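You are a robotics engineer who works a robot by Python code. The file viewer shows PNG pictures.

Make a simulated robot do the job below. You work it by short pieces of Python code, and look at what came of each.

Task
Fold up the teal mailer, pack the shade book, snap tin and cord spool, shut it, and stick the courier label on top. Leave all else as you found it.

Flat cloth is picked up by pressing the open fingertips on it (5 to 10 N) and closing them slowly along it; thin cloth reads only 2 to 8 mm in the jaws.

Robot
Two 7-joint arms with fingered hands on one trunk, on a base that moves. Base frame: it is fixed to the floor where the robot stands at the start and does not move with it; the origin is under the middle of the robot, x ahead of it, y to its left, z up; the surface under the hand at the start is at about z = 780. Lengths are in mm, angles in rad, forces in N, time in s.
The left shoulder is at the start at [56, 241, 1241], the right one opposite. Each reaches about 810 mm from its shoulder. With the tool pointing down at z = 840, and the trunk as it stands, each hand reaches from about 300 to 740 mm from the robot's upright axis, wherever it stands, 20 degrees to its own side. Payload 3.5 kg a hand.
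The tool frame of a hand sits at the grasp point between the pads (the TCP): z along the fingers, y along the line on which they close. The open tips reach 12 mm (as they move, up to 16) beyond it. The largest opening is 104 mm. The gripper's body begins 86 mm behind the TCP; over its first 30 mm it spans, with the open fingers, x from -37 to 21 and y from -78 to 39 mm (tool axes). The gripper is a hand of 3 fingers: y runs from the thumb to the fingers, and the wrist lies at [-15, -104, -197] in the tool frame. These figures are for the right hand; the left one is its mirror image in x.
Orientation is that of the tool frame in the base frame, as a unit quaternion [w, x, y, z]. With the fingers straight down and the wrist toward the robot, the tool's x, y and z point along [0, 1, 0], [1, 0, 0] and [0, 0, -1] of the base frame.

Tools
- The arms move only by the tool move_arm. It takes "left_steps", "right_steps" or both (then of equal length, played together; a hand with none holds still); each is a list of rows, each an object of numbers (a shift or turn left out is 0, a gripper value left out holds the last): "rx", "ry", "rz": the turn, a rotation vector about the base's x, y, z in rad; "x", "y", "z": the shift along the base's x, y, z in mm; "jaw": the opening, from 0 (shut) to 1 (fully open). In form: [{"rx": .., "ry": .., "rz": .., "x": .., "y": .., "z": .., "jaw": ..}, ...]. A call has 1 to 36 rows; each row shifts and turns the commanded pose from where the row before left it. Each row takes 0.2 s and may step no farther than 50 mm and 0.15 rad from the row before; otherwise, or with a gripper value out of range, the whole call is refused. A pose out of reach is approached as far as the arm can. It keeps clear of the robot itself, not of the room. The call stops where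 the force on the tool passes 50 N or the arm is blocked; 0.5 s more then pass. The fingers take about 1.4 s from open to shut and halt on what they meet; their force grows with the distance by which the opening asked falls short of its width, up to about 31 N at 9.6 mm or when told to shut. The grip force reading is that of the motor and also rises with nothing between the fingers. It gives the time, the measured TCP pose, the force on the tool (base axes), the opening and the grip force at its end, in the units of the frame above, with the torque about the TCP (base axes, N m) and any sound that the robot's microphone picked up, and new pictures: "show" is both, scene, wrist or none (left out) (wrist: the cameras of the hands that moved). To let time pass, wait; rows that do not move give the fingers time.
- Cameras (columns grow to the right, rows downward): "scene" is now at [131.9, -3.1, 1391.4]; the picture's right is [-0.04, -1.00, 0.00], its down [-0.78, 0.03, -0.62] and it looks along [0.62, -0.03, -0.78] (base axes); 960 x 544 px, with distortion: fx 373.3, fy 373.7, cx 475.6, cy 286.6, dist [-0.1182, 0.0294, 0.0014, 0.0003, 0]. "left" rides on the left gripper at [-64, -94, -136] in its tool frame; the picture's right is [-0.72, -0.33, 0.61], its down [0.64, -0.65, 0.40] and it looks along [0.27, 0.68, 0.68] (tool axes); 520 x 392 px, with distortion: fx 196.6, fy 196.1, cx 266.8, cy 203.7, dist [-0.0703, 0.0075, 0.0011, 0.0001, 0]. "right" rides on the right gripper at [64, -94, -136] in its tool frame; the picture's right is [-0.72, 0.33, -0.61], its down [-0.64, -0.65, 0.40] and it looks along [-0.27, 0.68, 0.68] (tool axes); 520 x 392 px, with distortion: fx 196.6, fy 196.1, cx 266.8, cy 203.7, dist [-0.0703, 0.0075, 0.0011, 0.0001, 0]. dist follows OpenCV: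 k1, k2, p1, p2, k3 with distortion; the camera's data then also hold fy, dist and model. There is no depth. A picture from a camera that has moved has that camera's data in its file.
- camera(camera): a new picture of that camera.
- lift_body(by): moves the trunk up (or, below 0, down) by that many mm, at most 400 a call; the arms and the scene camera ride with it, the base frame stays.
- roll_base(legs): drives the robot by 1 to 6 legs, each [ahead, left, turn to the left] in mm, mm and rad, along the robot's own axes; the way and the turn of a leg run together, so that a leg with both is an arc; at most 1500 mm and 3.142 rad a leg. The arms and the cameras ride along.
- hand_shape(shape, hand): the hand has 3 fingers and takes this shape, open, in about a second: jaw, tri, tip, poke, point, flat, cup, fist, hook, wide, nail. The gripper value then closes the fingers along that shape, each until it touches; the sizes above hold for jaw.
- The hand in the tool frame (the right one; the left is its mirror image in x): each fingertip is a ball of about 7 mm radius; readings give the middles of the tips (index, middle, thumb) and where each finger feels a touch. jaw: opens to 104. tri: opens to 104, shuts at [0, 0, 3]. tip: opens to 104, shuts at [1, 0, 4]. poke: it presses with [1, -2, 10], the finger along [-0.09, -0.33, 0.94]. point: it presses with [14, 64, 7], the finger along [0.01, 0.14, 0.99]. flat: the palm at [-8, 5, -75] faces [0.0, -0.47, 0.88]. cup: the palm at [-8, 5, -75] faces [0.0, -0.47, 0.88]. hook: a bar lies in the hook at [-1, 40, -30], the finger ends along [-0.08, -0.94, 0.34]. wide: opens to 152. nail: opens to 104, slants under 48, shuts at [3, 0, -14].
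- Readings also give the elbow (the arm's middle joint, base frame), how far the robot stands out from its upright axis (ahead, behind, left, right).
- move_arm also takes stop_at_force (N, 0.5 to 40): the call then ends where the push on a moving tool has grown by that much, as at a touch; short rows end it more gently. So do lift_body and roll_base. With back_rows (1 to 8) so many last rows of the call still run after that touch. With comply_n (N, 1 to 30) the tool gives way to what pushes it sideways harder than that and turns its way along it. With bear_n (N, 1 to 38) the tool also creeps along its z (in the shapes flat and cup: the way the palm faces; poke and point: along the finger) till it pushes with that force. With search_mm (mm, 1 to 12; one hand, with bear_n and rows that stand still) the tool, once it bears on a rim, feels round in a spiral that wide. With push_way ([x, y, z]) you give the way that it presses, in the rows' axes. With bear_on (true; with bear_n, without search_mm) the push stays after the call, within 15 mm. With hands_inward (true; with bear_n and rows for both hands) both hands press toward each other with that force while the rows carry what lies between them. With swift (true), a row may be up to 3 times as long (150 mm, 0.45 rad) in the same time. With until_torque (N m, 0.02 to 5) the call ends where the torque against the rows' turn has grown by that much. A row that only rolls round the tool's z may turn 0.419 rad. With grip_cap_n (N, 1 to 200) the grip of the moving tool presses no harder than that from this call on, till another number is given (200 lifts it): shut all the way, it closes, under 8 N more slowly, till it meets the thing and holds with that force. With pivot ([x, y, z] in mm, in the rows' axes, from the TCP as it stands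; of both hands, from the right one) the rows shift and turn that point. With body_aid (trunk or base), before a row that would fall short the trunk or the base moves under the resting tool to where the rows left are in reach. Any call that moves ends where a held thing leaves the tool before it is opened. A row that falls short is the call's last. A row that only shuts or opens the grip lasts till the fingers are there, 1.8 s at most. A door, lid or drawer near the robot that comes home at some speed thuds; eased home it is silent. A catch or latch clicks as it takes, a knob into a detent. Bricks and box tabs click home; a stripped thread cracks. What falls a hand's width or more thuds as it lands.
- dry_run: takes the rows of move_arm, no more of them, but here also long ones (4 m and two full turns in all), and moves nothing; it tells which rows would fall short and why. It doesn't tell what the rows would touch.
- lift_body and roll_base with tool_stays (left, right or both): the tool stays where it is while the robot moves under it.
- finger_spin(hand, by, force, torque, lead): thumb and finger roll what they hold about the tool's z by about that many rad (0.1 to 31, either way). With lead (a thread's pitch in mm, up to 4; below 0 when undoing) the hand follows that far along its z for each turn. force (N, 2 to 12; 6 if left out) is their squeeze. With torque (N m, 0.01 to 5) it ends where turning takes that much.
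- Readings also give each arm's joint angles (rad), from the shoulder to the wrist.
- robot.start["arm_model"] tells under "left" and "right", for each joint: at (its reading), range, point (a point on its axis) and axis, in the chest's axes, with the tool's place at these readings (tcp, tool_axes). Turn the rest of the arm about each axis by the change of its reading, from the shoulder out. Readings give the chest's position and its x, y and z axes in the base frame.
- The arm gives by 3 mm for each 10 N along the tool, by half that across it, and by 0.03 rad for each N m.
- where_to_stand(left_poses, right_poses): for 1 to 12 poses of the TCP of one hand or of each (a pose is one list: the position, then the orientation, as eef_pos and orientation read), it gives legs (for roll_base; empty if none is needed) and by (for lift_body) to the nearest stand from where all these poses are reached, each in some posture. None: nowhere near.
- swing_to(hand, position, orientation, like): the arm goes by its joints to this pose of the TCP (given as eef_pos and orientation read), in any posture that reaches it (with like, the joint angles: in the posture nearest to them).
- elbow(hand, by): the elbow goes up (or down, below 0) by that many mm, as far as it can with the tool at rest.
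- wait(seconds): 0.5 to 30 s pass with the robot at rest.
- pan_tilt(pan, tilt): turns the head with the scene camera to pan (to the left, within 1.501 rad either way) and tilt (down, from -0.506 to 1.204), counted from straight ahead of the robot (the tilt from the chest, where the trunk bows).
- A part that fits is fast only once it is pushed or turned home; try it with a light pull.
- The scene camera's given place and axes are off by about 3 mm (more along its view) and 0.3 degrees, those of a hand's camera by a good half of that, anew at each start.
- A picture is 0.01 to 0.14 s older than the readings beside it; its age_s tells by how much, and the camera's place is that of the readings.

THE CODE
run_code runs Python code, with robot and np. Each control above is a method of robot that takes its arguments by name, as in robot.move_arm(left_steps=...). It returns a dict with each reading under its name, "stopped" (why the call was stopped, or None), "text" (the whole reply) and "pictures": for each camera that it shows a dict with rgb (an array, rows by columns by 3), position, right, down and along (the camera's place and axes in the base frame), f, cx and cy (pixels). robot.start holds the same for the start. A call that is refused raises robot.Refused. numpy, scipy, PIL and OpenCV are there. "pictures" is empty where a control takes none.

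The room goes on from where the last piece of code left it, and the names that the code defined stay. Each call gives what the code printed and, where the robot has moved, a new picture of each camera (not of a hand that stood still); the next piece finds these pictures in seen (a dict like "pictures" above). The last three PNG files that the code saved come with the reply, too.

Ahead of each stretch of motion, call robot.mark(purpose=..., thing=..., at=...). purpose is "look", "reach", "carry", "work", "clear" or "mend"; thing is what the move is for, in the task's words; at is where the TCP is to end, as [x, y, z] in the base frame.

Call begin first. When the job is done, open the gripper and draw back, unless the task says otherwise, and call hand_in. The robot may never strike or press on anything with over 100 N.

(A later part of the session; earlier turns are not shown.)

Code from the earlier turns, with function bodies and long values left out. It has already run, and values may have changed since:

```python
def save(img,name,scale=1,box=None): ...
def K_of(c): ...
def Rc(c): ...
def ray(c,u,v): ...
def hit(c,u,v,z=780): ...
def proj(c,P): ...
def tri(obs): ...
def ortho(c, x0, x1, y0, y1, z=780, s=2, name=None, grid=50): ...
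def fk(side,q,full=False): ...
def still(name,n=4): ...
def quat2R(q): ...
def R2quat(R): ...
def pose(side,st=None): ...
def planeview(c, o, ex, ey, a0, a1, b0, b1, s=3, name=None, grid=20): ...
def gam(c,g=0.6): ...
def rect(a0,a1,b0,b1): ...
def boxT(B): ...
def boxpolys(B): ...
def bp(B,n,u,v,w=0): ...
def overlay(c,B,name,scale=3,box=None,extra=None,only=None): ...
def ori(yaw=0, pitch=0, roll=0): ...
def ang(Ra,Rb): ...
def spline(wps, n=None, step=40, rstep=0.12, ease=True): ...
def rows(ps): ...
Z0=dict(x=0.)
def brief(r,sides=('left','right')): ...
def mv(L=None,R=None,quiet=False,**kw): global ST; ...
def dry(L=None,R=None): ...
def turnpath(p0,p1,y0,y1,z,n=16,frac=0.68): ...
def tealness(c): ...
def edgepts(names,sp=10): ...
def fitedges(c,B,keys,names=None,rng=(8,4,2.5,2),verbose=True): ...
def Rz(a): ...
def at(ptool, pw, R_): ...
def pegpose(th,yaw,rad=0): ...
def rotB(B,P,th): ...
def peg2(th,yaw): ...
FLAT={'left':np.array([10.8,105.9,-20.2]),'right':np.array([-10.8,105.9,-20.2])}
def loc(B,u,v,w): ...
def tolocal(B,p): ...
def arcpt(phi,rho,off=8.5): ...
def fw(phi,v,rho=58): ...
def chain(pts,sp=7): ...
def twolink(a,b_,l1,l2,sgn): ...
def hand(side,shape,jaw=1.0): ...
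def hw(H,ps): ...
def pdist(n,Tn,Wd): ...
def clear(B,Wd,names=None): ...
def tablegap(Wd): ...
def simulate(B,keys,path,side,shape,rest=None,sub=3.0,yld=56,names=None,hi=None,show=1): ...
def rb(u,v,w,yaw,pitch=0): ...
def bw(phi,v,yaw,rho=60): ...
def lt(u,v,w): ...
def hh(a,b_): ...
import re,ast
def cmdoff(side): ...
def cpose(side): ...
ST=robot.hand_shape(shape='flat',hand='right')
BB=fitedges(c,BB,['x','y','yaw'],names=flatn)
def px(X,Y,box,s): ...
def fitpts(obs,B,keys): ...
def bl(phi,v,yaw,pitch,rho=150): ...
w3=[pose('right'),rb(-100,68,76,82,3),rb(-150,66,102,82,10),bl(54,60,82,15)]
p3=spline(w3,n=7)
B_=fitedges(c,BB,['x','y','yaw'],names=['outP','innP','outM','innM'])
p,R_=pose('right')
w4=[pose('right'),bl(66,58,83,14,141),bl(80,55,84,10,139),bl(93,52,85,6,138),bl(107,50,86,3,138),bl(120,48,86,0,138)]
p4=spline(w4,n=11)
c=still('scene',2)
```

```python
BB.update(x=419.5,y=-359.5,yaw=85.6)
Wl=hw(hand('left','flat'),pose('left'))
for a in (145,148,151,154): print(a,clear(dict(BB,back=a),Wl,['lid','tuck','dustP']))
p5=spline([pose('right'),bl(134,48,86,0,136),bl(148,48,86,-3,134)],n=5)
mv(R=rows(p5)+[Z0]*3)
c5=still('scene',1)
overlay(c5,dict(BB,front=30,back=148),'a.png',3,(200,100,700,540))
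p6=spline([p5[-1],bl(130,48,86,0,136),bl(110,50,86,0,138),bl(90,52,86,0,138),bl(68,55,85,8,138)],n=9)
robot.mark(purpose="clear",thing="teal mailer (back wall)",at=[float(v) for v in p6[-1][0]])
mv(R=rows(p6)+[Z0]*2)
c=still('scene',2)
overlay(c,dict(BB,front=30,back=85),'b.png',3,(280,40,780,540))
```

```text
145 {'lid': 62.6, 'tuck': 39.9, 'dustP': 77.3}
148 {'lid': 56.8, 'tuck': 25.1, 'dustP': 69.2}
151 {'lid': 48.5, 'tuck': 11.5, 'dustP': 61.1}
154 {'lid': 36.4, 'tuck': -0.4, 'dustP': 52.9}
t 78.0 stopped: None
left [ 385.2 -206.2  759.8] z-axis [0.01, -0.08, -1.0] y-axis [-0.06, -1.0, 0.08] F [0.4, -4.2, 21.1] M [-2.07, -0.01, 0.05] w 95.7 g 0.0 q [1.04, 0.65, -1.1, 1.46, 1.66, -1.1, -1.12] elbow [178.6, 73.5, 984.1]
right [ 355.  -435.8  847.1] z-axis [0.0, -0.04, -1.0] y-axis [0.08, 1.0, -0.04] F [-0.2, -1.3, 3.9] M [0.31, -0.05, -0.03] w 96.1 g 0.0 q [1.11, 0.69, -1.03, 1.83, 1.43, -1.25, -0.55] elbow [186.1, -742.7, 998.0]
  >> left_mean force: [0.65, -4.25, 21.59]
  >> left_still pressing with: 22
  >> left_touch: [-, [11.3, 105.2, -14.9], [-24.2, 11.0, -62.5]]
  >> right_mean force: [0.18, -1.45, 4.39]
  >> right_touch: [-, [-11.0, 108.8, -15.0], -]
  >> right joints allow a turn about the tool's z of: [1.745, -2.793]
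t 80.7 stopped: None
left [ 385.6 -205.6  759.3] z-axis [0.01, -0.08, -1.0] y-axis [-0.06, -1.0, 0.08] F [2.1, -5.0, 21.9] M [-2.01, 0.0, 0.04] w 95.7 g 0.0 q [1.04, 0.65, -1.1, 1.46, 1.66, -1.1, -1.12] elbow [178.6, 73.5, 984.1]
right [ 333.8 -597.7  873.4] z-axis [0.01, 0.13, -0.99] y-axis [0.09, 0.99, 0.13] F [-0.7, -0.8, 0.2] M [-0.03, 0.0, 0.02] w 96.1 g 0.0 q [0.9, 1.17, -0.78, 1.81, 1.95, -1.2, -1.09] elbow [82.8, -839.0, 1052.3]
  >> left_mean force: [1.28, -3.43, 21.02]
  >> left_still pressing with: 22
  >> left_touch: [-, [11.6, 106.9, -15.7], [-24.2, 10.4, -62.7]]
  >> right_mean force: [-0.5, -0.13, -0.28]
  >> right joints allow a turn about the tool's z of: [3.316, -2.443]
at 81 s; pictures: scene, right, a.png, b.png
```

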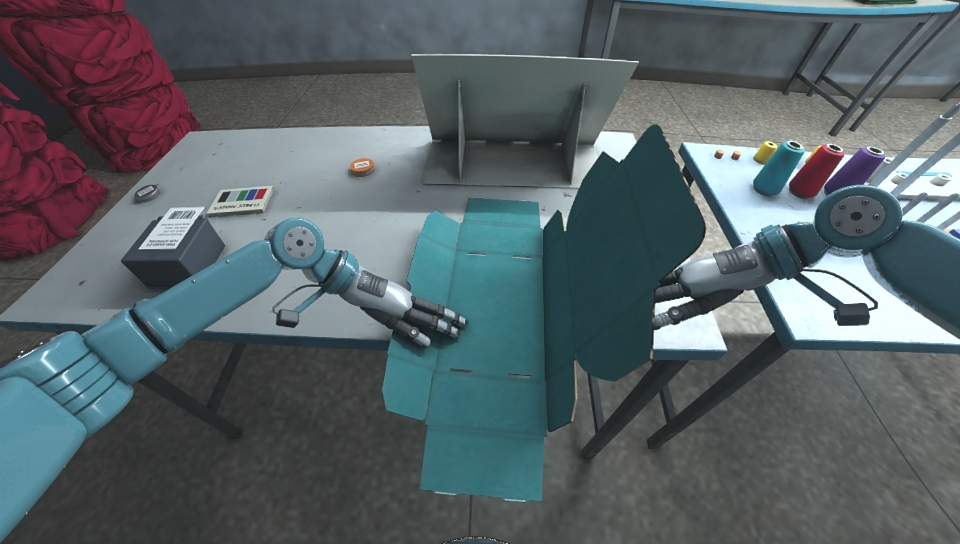

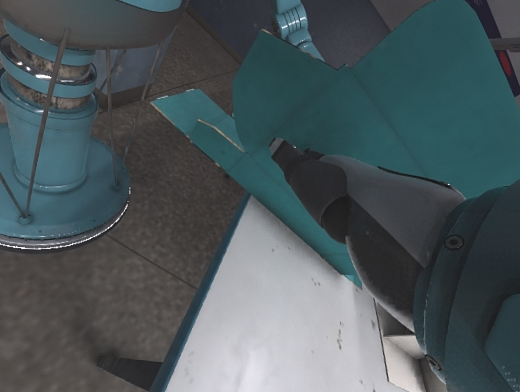

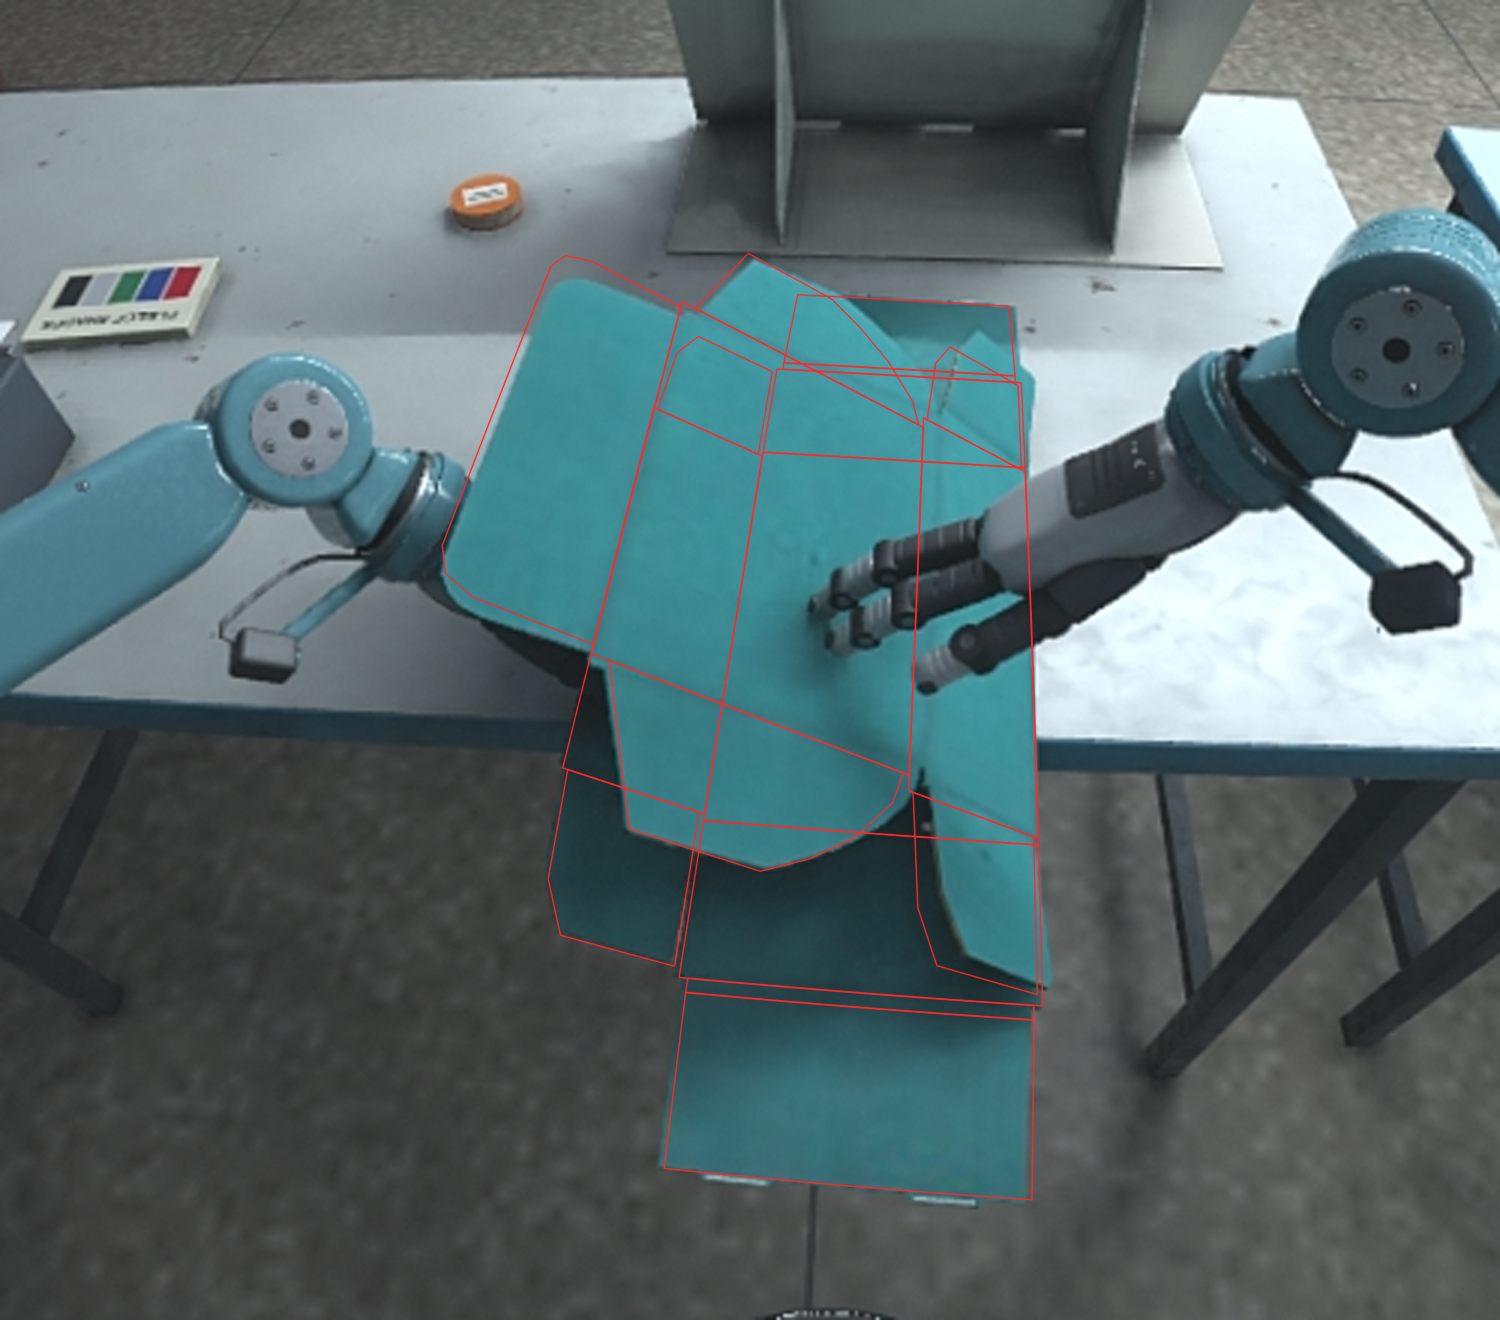

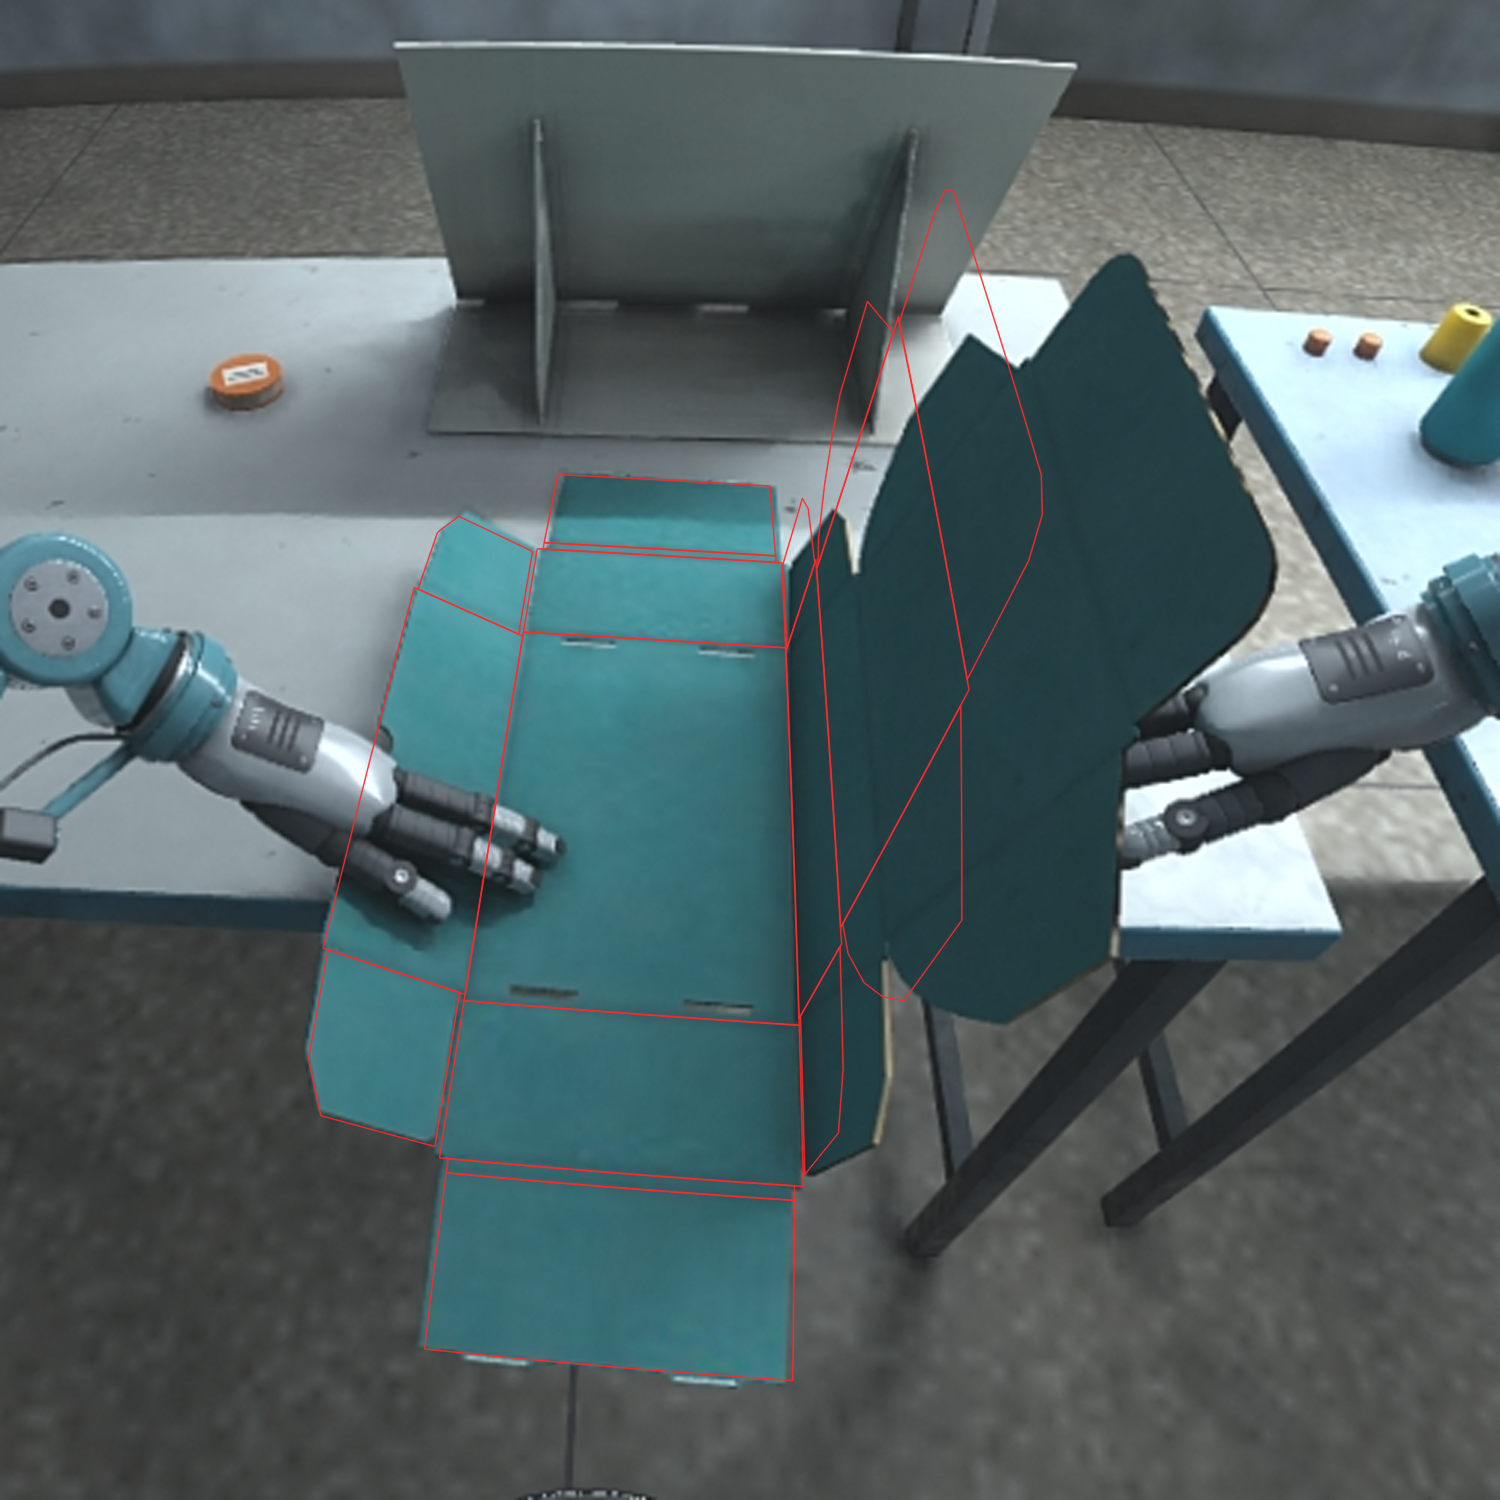

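```python
bx=(200,100)
O=[('innP',76,284,660,1163),('innP',-76,284,1031,1200),('back',-159.6,114,921,775),('dustP',-288,182,628,830),('dustM',-288,-182,754,260),('lid',-319,114,589,660),('bearP',-141,199,965,955),('bearP',-85,199,1050,987),('bearM',-141,-199,976,332),('bearM',-85,-199,1034,378),('innM',-76,-284,1015,305)]
b=fitpts([(c5,n,u,v,*px(X,Y,bx,3)) for n,u,v,X,Y in O],dict(BB,back=140,lid=10),['x','y','yaw','back','lid','bearP','bearM'])
bx=(280,40)
O=[('innP',76,284,420,1345),('innP',-76,284,792,1382),('innM',-76,-284,775,487),('innM',76,-284,558,473),('back',-159.6,114,886,943),('back',-159.6,-114,858,573),('dustP',-288,182,1114,961),('dustM',-288,-182,968,336),('lid',-319,114,1140,725),('lid',-319,-114,1026,359),('bearP',-141,199,878,1143),('bearM',-141,-199,835,510)]
b=fitpts([(c,n,u,v,*px(X,Y,bx,3)) for n,u,v,X,Y in O],dict(BB,back=70,lid=0),['x','y','yaw','back','lid','bearP','bearM','dustP','dustM'])
print(clear(b,hw(hand('right','flat'),pose('right')),['lid','back','dustP']))
save(c5,'a.png',8,(470,190,590,450))
```

```text
fit {'x': 419.6, 'y': -361.6, 'yaw': 85.0, 'back': 141.8, 'lid': 12.2, 'bearP': -7.5, 'bearM': -8.0} res [ 0.5  0.6 -0.7  0.2  0.3 -2.2 -0.3  0.1 -0.5 -0.4  0.1 -0.  -0.9  0.1  1.3  0.7 -0.6  0.1  0.6 -0.1  0.3  0.6]
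fit {'x': 418.7, 'y': -360.1, 'yaw': 85.2, 'back': 68.5, 'lid': 1.8, 'bearP': -1.3, 'bearM': -2.6, 'dustP': -0.1, 'dustM': -0.7} res [ 0.1  1.2 -1.2  0.4 -0.6  0.   1.1  0.5  0.3 -1.3 -0.7  2.3  0.7 -2.5  0.7 -1.5 -0.6  2.7  0.1 -1.3  0.  -0.2  0.2 -0.6]
{'lid': 3.0, 'back': 52.9, 'dustP': 38.1}
at 81 s; pictures: none, as the robot has not moved
```

```python
BB.update(x=418.7,y=-360.1,yaw=85.2,back=68.5,lid=1.5,front=60)
p,R_=pose('left'); cl=cpose('left'); print(cl[0]-p)
Rl=ori(-94.8,0)
# the commanded turn is the unloaded one
cl=(cl[0],ori(-94,0))
tipc=tolocal(BB,cl[0]+cl[1]@FLAT['left']); print('commanded tip',tipc)
pre=(loc(BB,82+112*np.cos(np.radians(62)),-45,112*np.sin(np.radians(62))),ori(-94.8,26))
wl=[cl,lt(50,34,20),lt(52,20,62),at(FLAT['left'],loc(BB,48,-15,112),ori(-94.5,12)),pre]
sl=spline(wl,n=9)
rpark=at(FLAT['right'],[250,-610,880],ori(62,-15))
sr=spline([pose('right'),rb(-190,95,125,80,5),rpark],n=9)
print([round(min(clear(BB,hw(hand('left','flat'),q),['front','lid','tuck']).values())) for q in sl])
print([round(min(clear(BB,hw(hand('right','flat'),q)).values())) for q in sr])
print(clear(BB,hw(hand('left','jaw',1),pre),['front','fearM']))
t_=dry(L=rows(sl),R=rows(sr))
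```

```text
[ -3.6   4.1 -20.4]
commanded tip [ 49.2  37.5 -23.5]
[-5, -10, -11, 5, 23, 38, 53, 67, 80, 85]
[3, 13, 32, 48, 64, 79, 94, 108, 121, 126]
{'front': 58.6, 'fearM': 88.0}
DRY: every row is in reach
left fingertips at the last pose, as now bent (base frame): [[457.0, -301.0, 952.0], [479.0, -314.0, 952.0], [433.0, -254.0, 955.0]]
right fingertips at the last pose, as now bent (base frame): [[226.0, -606.0, 887.0], [249.0, -609.0, 879.0], [186.0, -621.0, 918.0]]
at 81 s; pictures: scene
```

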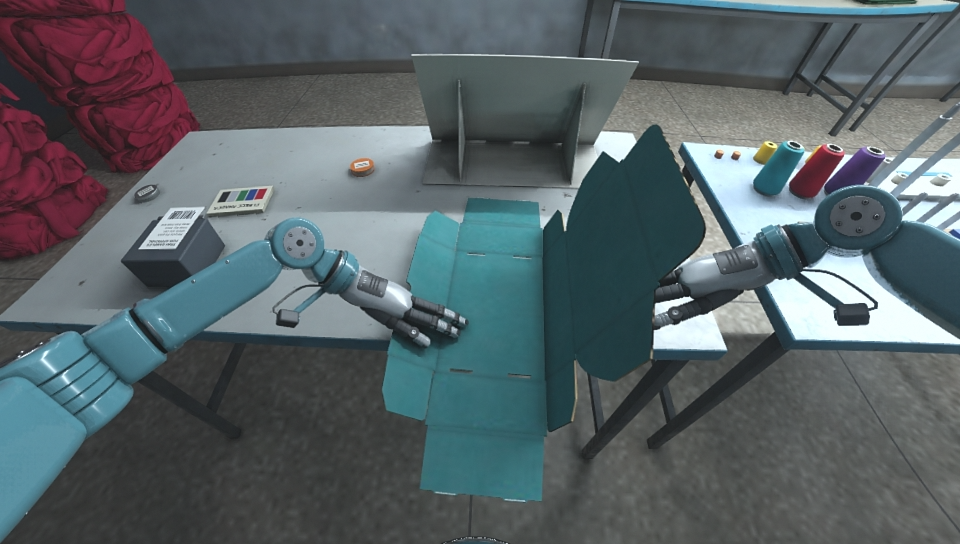

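```python
def cpose(side,Rcmd=None):
    t=robot.dry_run(**{side+'_steps':[Z0]})['text']
    tips=np.array(ast.literal_eval(re.search(side+r' fingertips at the last pose.*?: (\[\[.*?\]\])',t).group(1)))
    p,R_=pose(side); Rc_=R_ if Rcmd is None else Rcmd
    q=(tips-np.array(ST[side+'_fingertips'])@Rc_.T).mean(0)
    return (q if np.linalg.norm(q-p)>1.8 or Rcmd is not None else p,Rc_)
cl=cpose('left',ori(-94,0)); print(cl[0]-pose('left')[0])
pre=(loc(BB,82+100*np.cos(np.radians(62)),-45,100*np.sin(np.radians(62))),ori(-94.8,26))
sl=spline([cl,lt(50,34,20),lt(52,20,62),at(FLAT['left'],loc(BB,46,-15,108),ori(-94.5,12)),pre],n=9)
robot.mark(purpose="reach",thing="teal mailer (front wall)",at=[float(v) for v in pre[0]])
mv(L=rows(sl),R=rows(sr),quiet=True)
ST=robot.hand_shape(shape='jaw',hand='left'); brief(ST)
c=still('scene',2)
overlay(c,BB,'a.png',3,(280,40,780,540))
```

```text
[ -3.1   6.5 -14.1]
t 84.6 stopped: None
left [ 475.1 -233.8  870.2] z-axis [-0.04, -0.44, -0.9] y-axis [-0.07, -0.9, 0.44] F [0.3, -0.5, 0.6] M [-0.01, 0.05, -0.02] w 97.2 g 0.1 q [1.23, 0.39, -0.86, 0.9, 1.98, -1.39, -1.43] elbow [233.5, 5.6, 1012.2]
right [ 190.  -700.7  887.6] z-axis [-0.12, -0.23, -0.97] y-axis [0.45, 0.85, -0.26] F [0.2, -0.5, 0.0] M [0.01, -0.02, -0.01] w 96.1 g 0.1 q [0.62, 1.96, -0.82, 2.37, 1.87, -0.76, -0.7] elbow [-44.3, -860.8, 1234.7]
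at 85 s; pictures: scene, right, left, a.png
```

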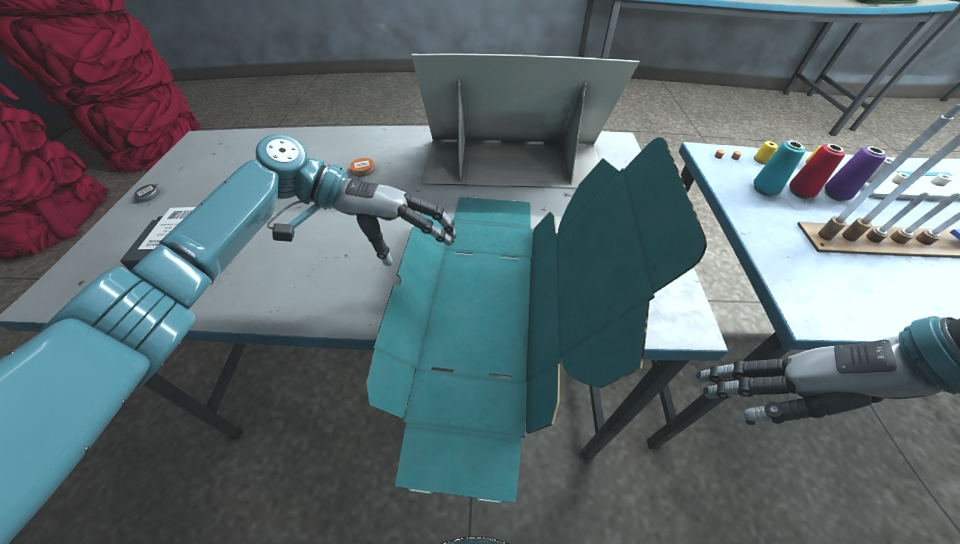

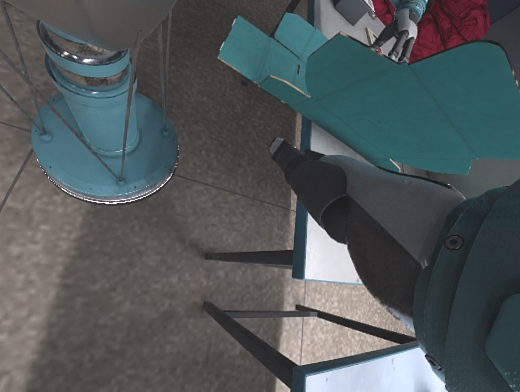

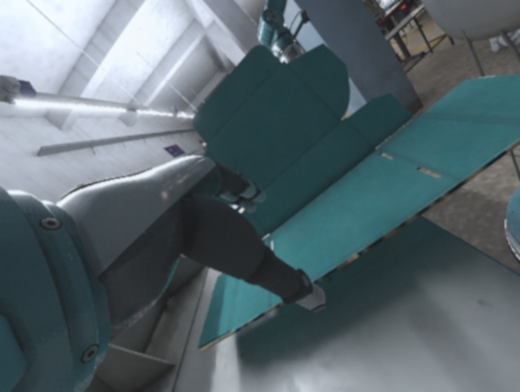

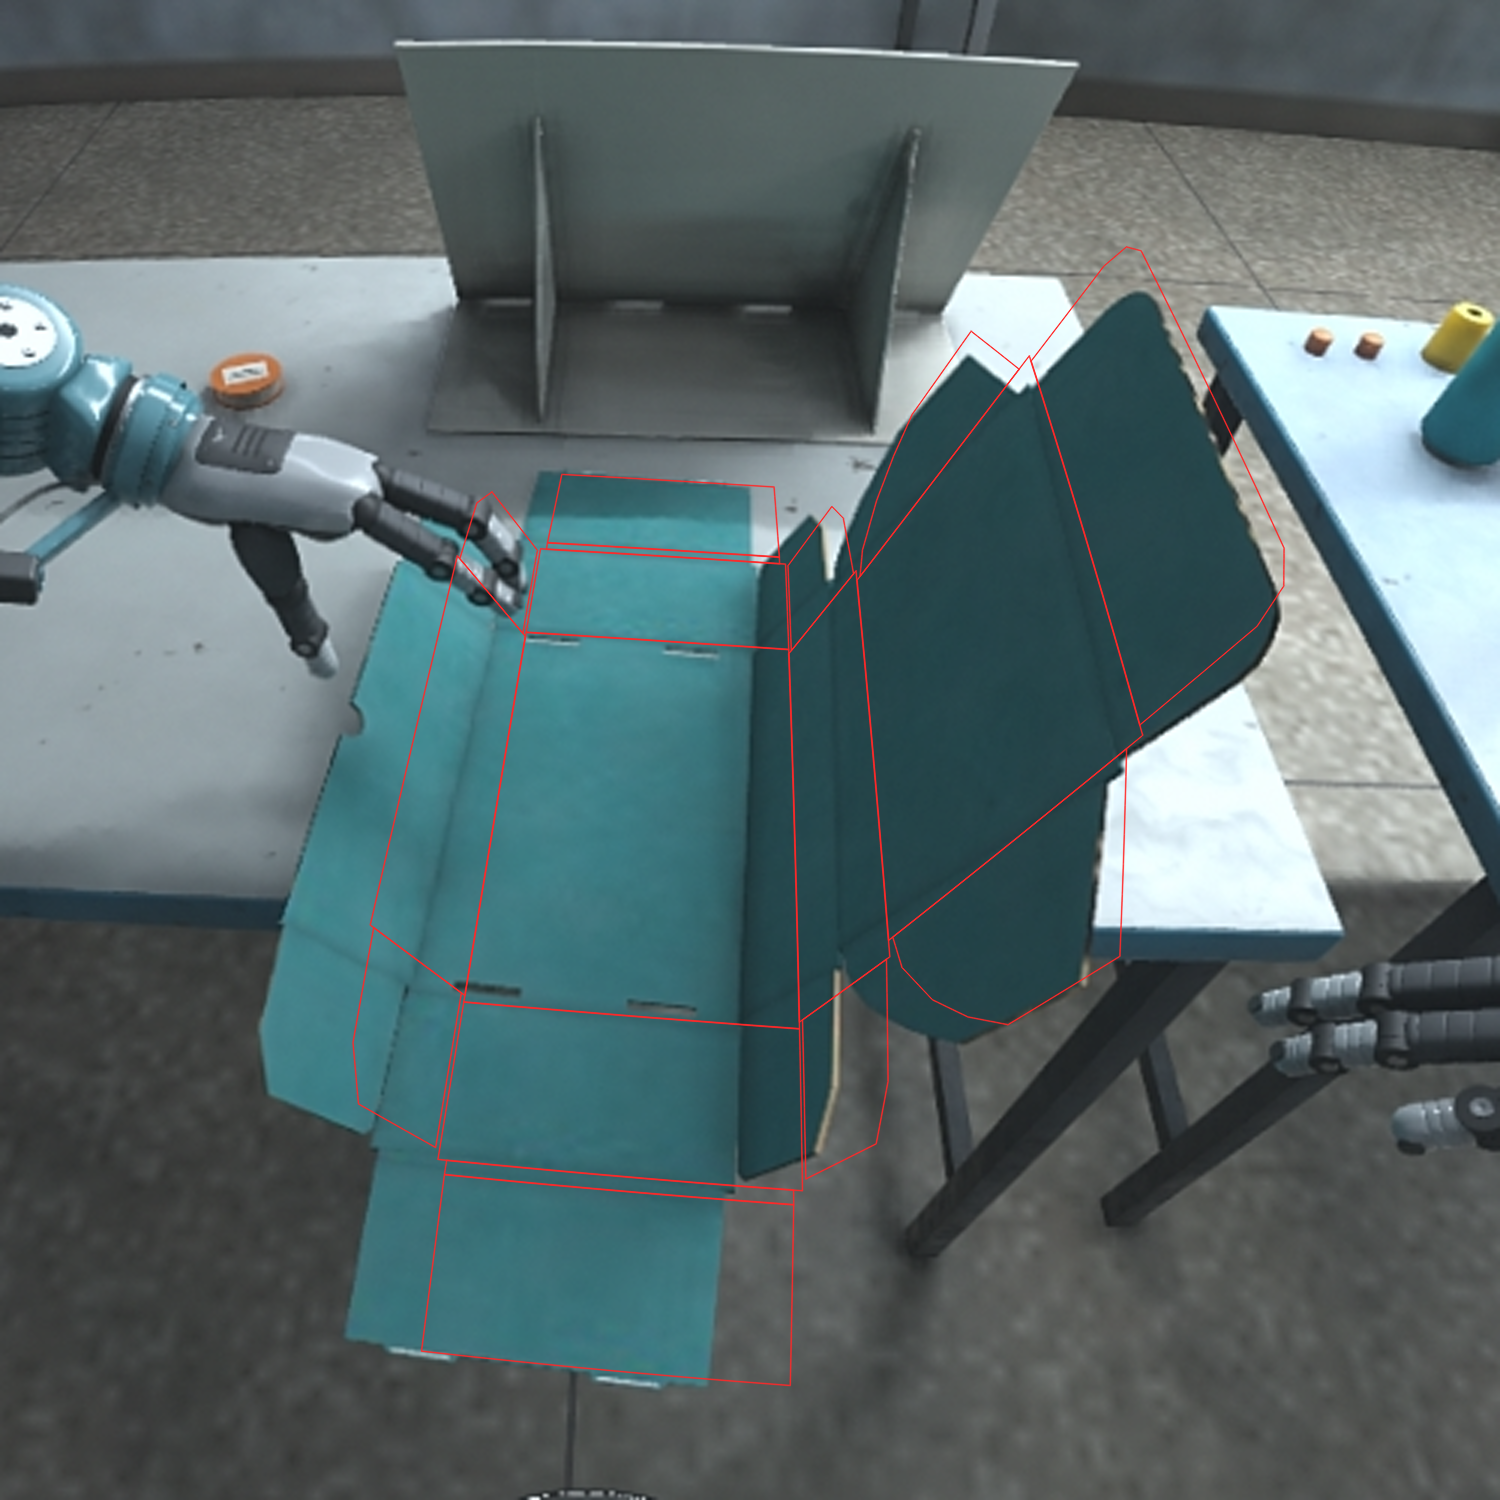

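```python
bx=(280,40)
O=[('innP',76,284,346,1337),('innP',-76,284,709,1385),('innM',-76,-284,750,488),('innM',76,-284,539,471),('back',-159.6,114,841,958),('back',-159.6,-114,832,582),('dustP',-288,182,1084,985),('dustM',-288,-182,968,356),('lid',-319,114,1124,770),('lid',-319,-114,1033,386),('bearP',-141,199,817,1152),('bearM',-141,-199,812,515),('fearP',140,199,269,1094),('front',156.5,122,281,922),('front',156.5,-122,394,563)]
BB=fitpts([(c,n,u,v,*px(X,Y,bx,3)) for n,u,v,X,Y in O],dict(BB,back=62,lid=0,front=40),['x','y','yaw','back','lid','front'])
overlay(c,BB,'a.png',3,(280,40,780,540))
cl_=still('left',2); overlay(cl_,BB,'b.png',2.5)
```

```text
fit {'x': 419.8, 'y': -335.0, 'yaw': 83.6, 'back': 61.3, 'lid': 2.4, 'front': 44.6} res [-0.9  0.4 -0.3  0.6 -0.1 -0.  -0.3  0.2  0.5 -2.6  0.2  2.4  0.6 -0.   1.1 -0.9  0.1 -0.3 -0.6 -0.7 -0.4 -0.1 -0.4 -0.7 -1.   0.4  0.3  0.5  1.3  0.3]
at 85 s; pictures: a.png, b.png
```

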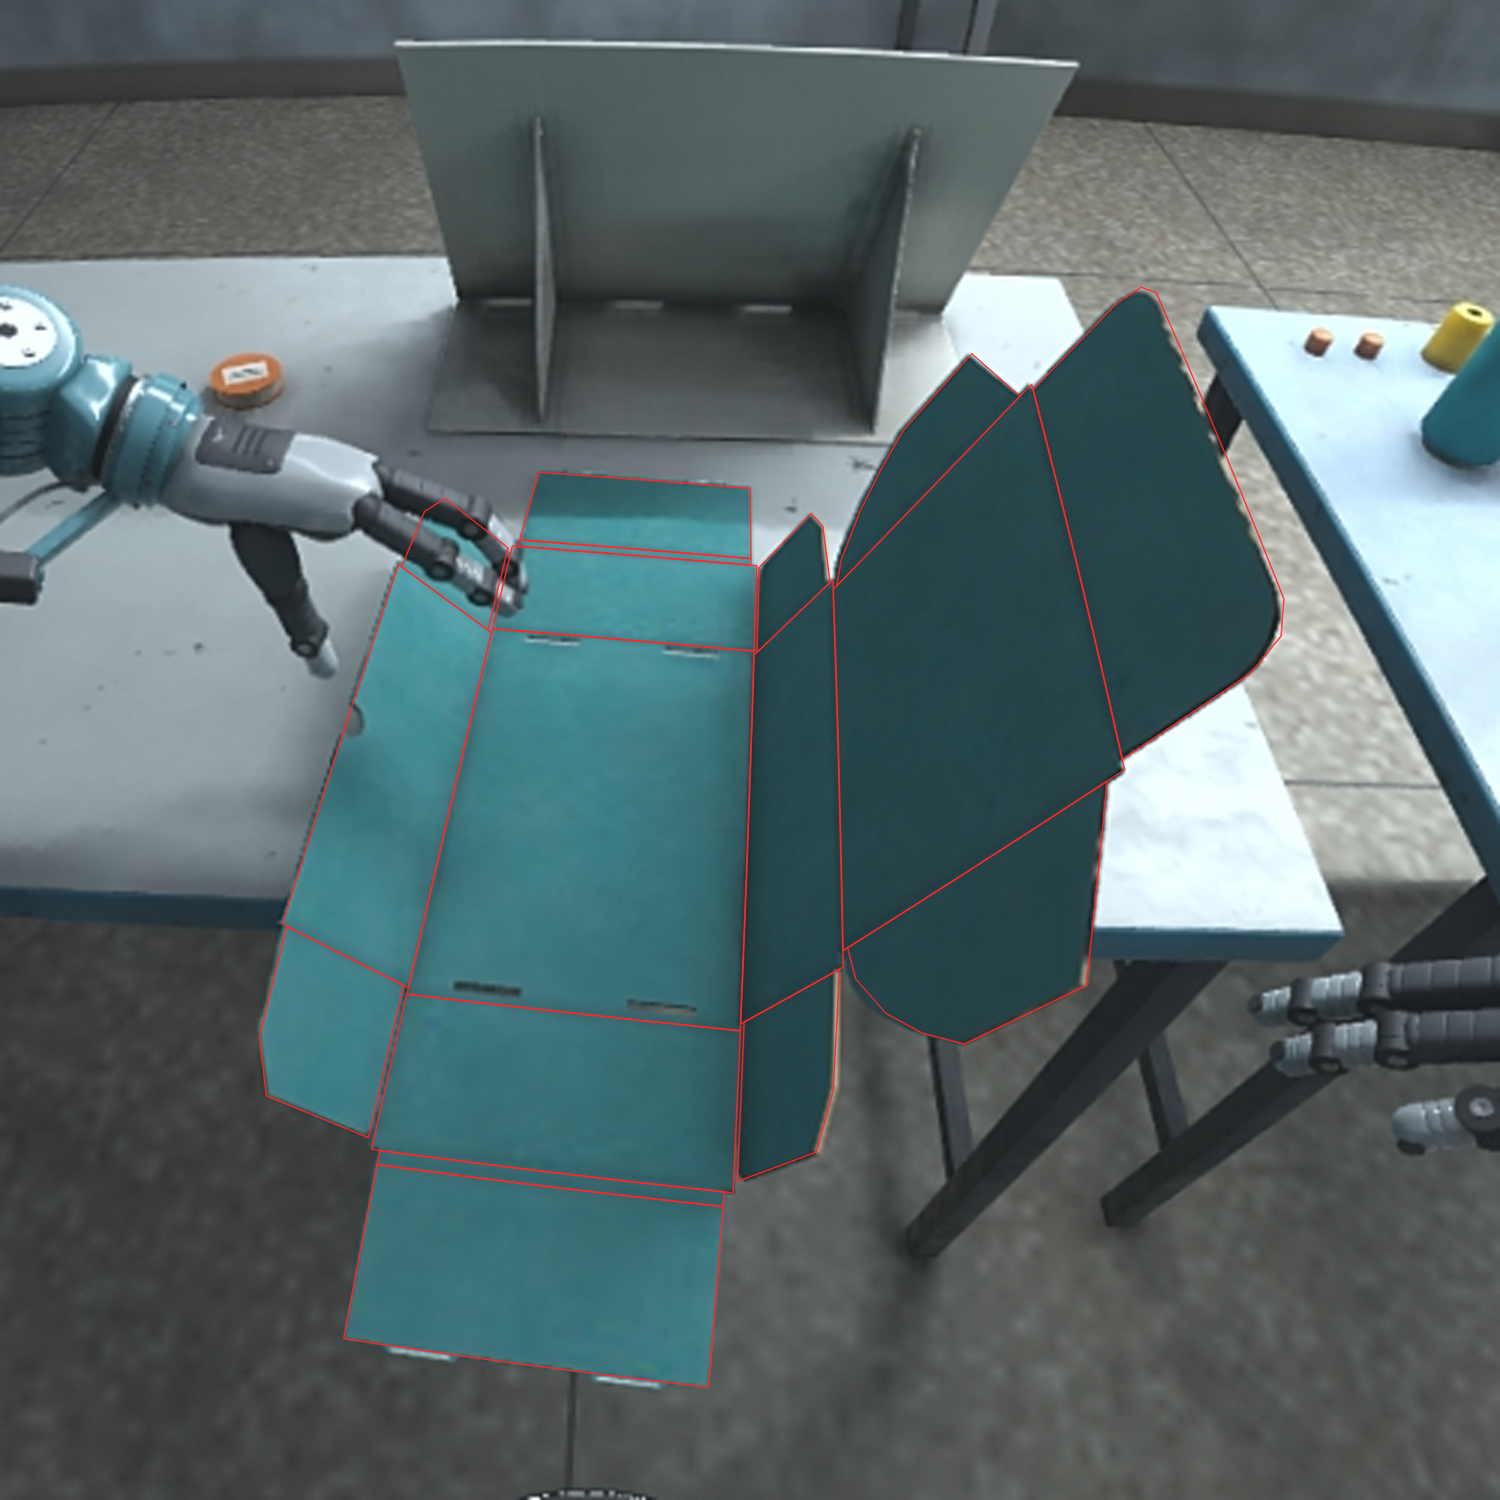

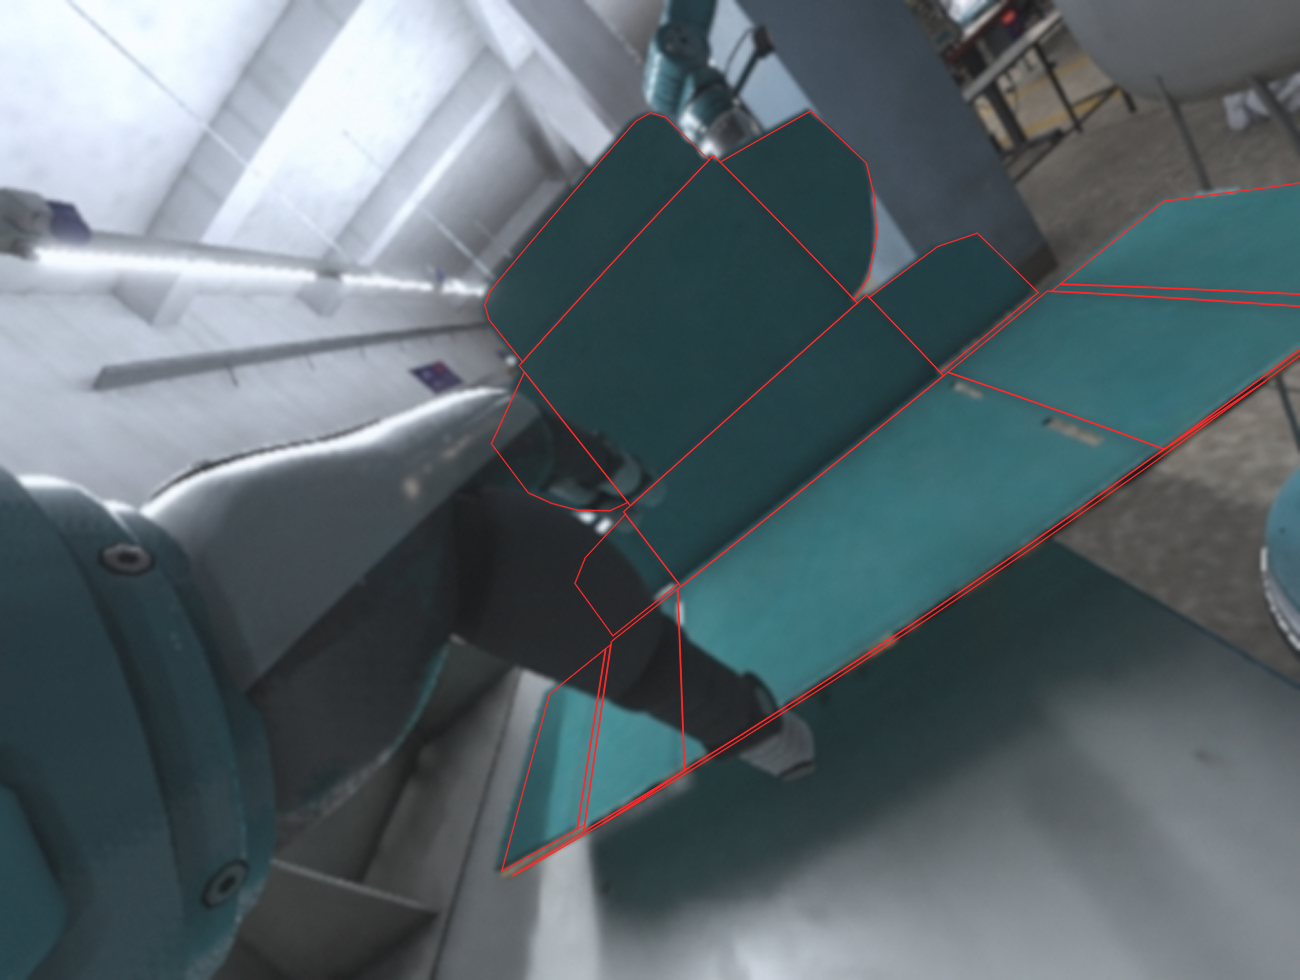

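```python
def wallgrip(B,phi,v,r=55,lift=0):
    f=np.radians(phi)
    return (loc(B,82+r*np.cos(f),v,r*np.sin(f)+lift),ori(B['yaw']-180,90-phi))
g0=wallgrip(BB,64,-45)
sl=spline([(*pose('left'),1.0),(*g0,0.85)],n=4)
BC=dict(BB,x=388,y=-335,yaw=178)
n=18; tp=[]
for i in range(n+1):
    t=i/n; e=0.5*t+0.5*t*t*(3-2*t)
    b=dict(BB); b['x']=BB['x']+(BC['x']-BB['x'])*e**2; b['yaw']=BB['yaw']+(BC['yaw']-BB['yaw'])*e
    tp.append(wallgrip(b,64+22*e,-45,55,2.5*min(1,i/2)))
print([round(min(clear(BB,hw(hand('left','jaw',q[2]),q),['front','base']).values())) for q in sl])
t_=dry(L=rows(sl)+rows(tp))
if 'every row' in t_:
    robot.mark(purpose="reach",thing="teal mailer (front wall)",at=[float(v) for v in g0[0]])
    mv(L=rows(sl)+[dict(jaw=0.0)])
    c=still('scene',2); overlay(c,dict(BB,front=64),'a.png',3,(280,100,780,540))
```

```text
[16, 14, 12, 11, 11]
DRY: every row is in reach
left fingertips at the last pose, as now bent (base frame): [[362.0, -296.0, 843.0], [363.0, -280.0, 841.0], [247.0, -293.0, 834.0]]
t 90.6 stopped: None
left [ 476.8 -237.1  833.5] z-axis [-0.05, -0.44, -0.9] y-axis [-0.1, -0.89, 0.44] F [-0.2, -0.5, 1.9] M [-0.05, -0.22, -0.06] w 0.0 g 31.0 q [1.22, 0.31, -0.86, 0.7, 1.97, -1.43, -1.6] elbow [240.6, -18.8, 1006.0]
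right [ 190.8 -700.   887.5] z-axis [-0.12, -0.23, -0.97] y-axis [0.45, 0.85, -0.26] F [0.1, 0.4, -0.8] M [0.0, -0.02, 0.0] w 96.1 g 0.0 q [0.62, 1.96, -0.82, 2.37, 1.87, -0.76, -0.7] elbow [-44.3, -860.8, 1234.7]
  >> left_touch: [-, [8.4, 0.8, 3.8], [-1.3, 2.9, 0.4]]
  >> left joints allow a turn about the tool's z of: [0.175, -3.84]
at 91 s; pictures: scene, left, a.png
```

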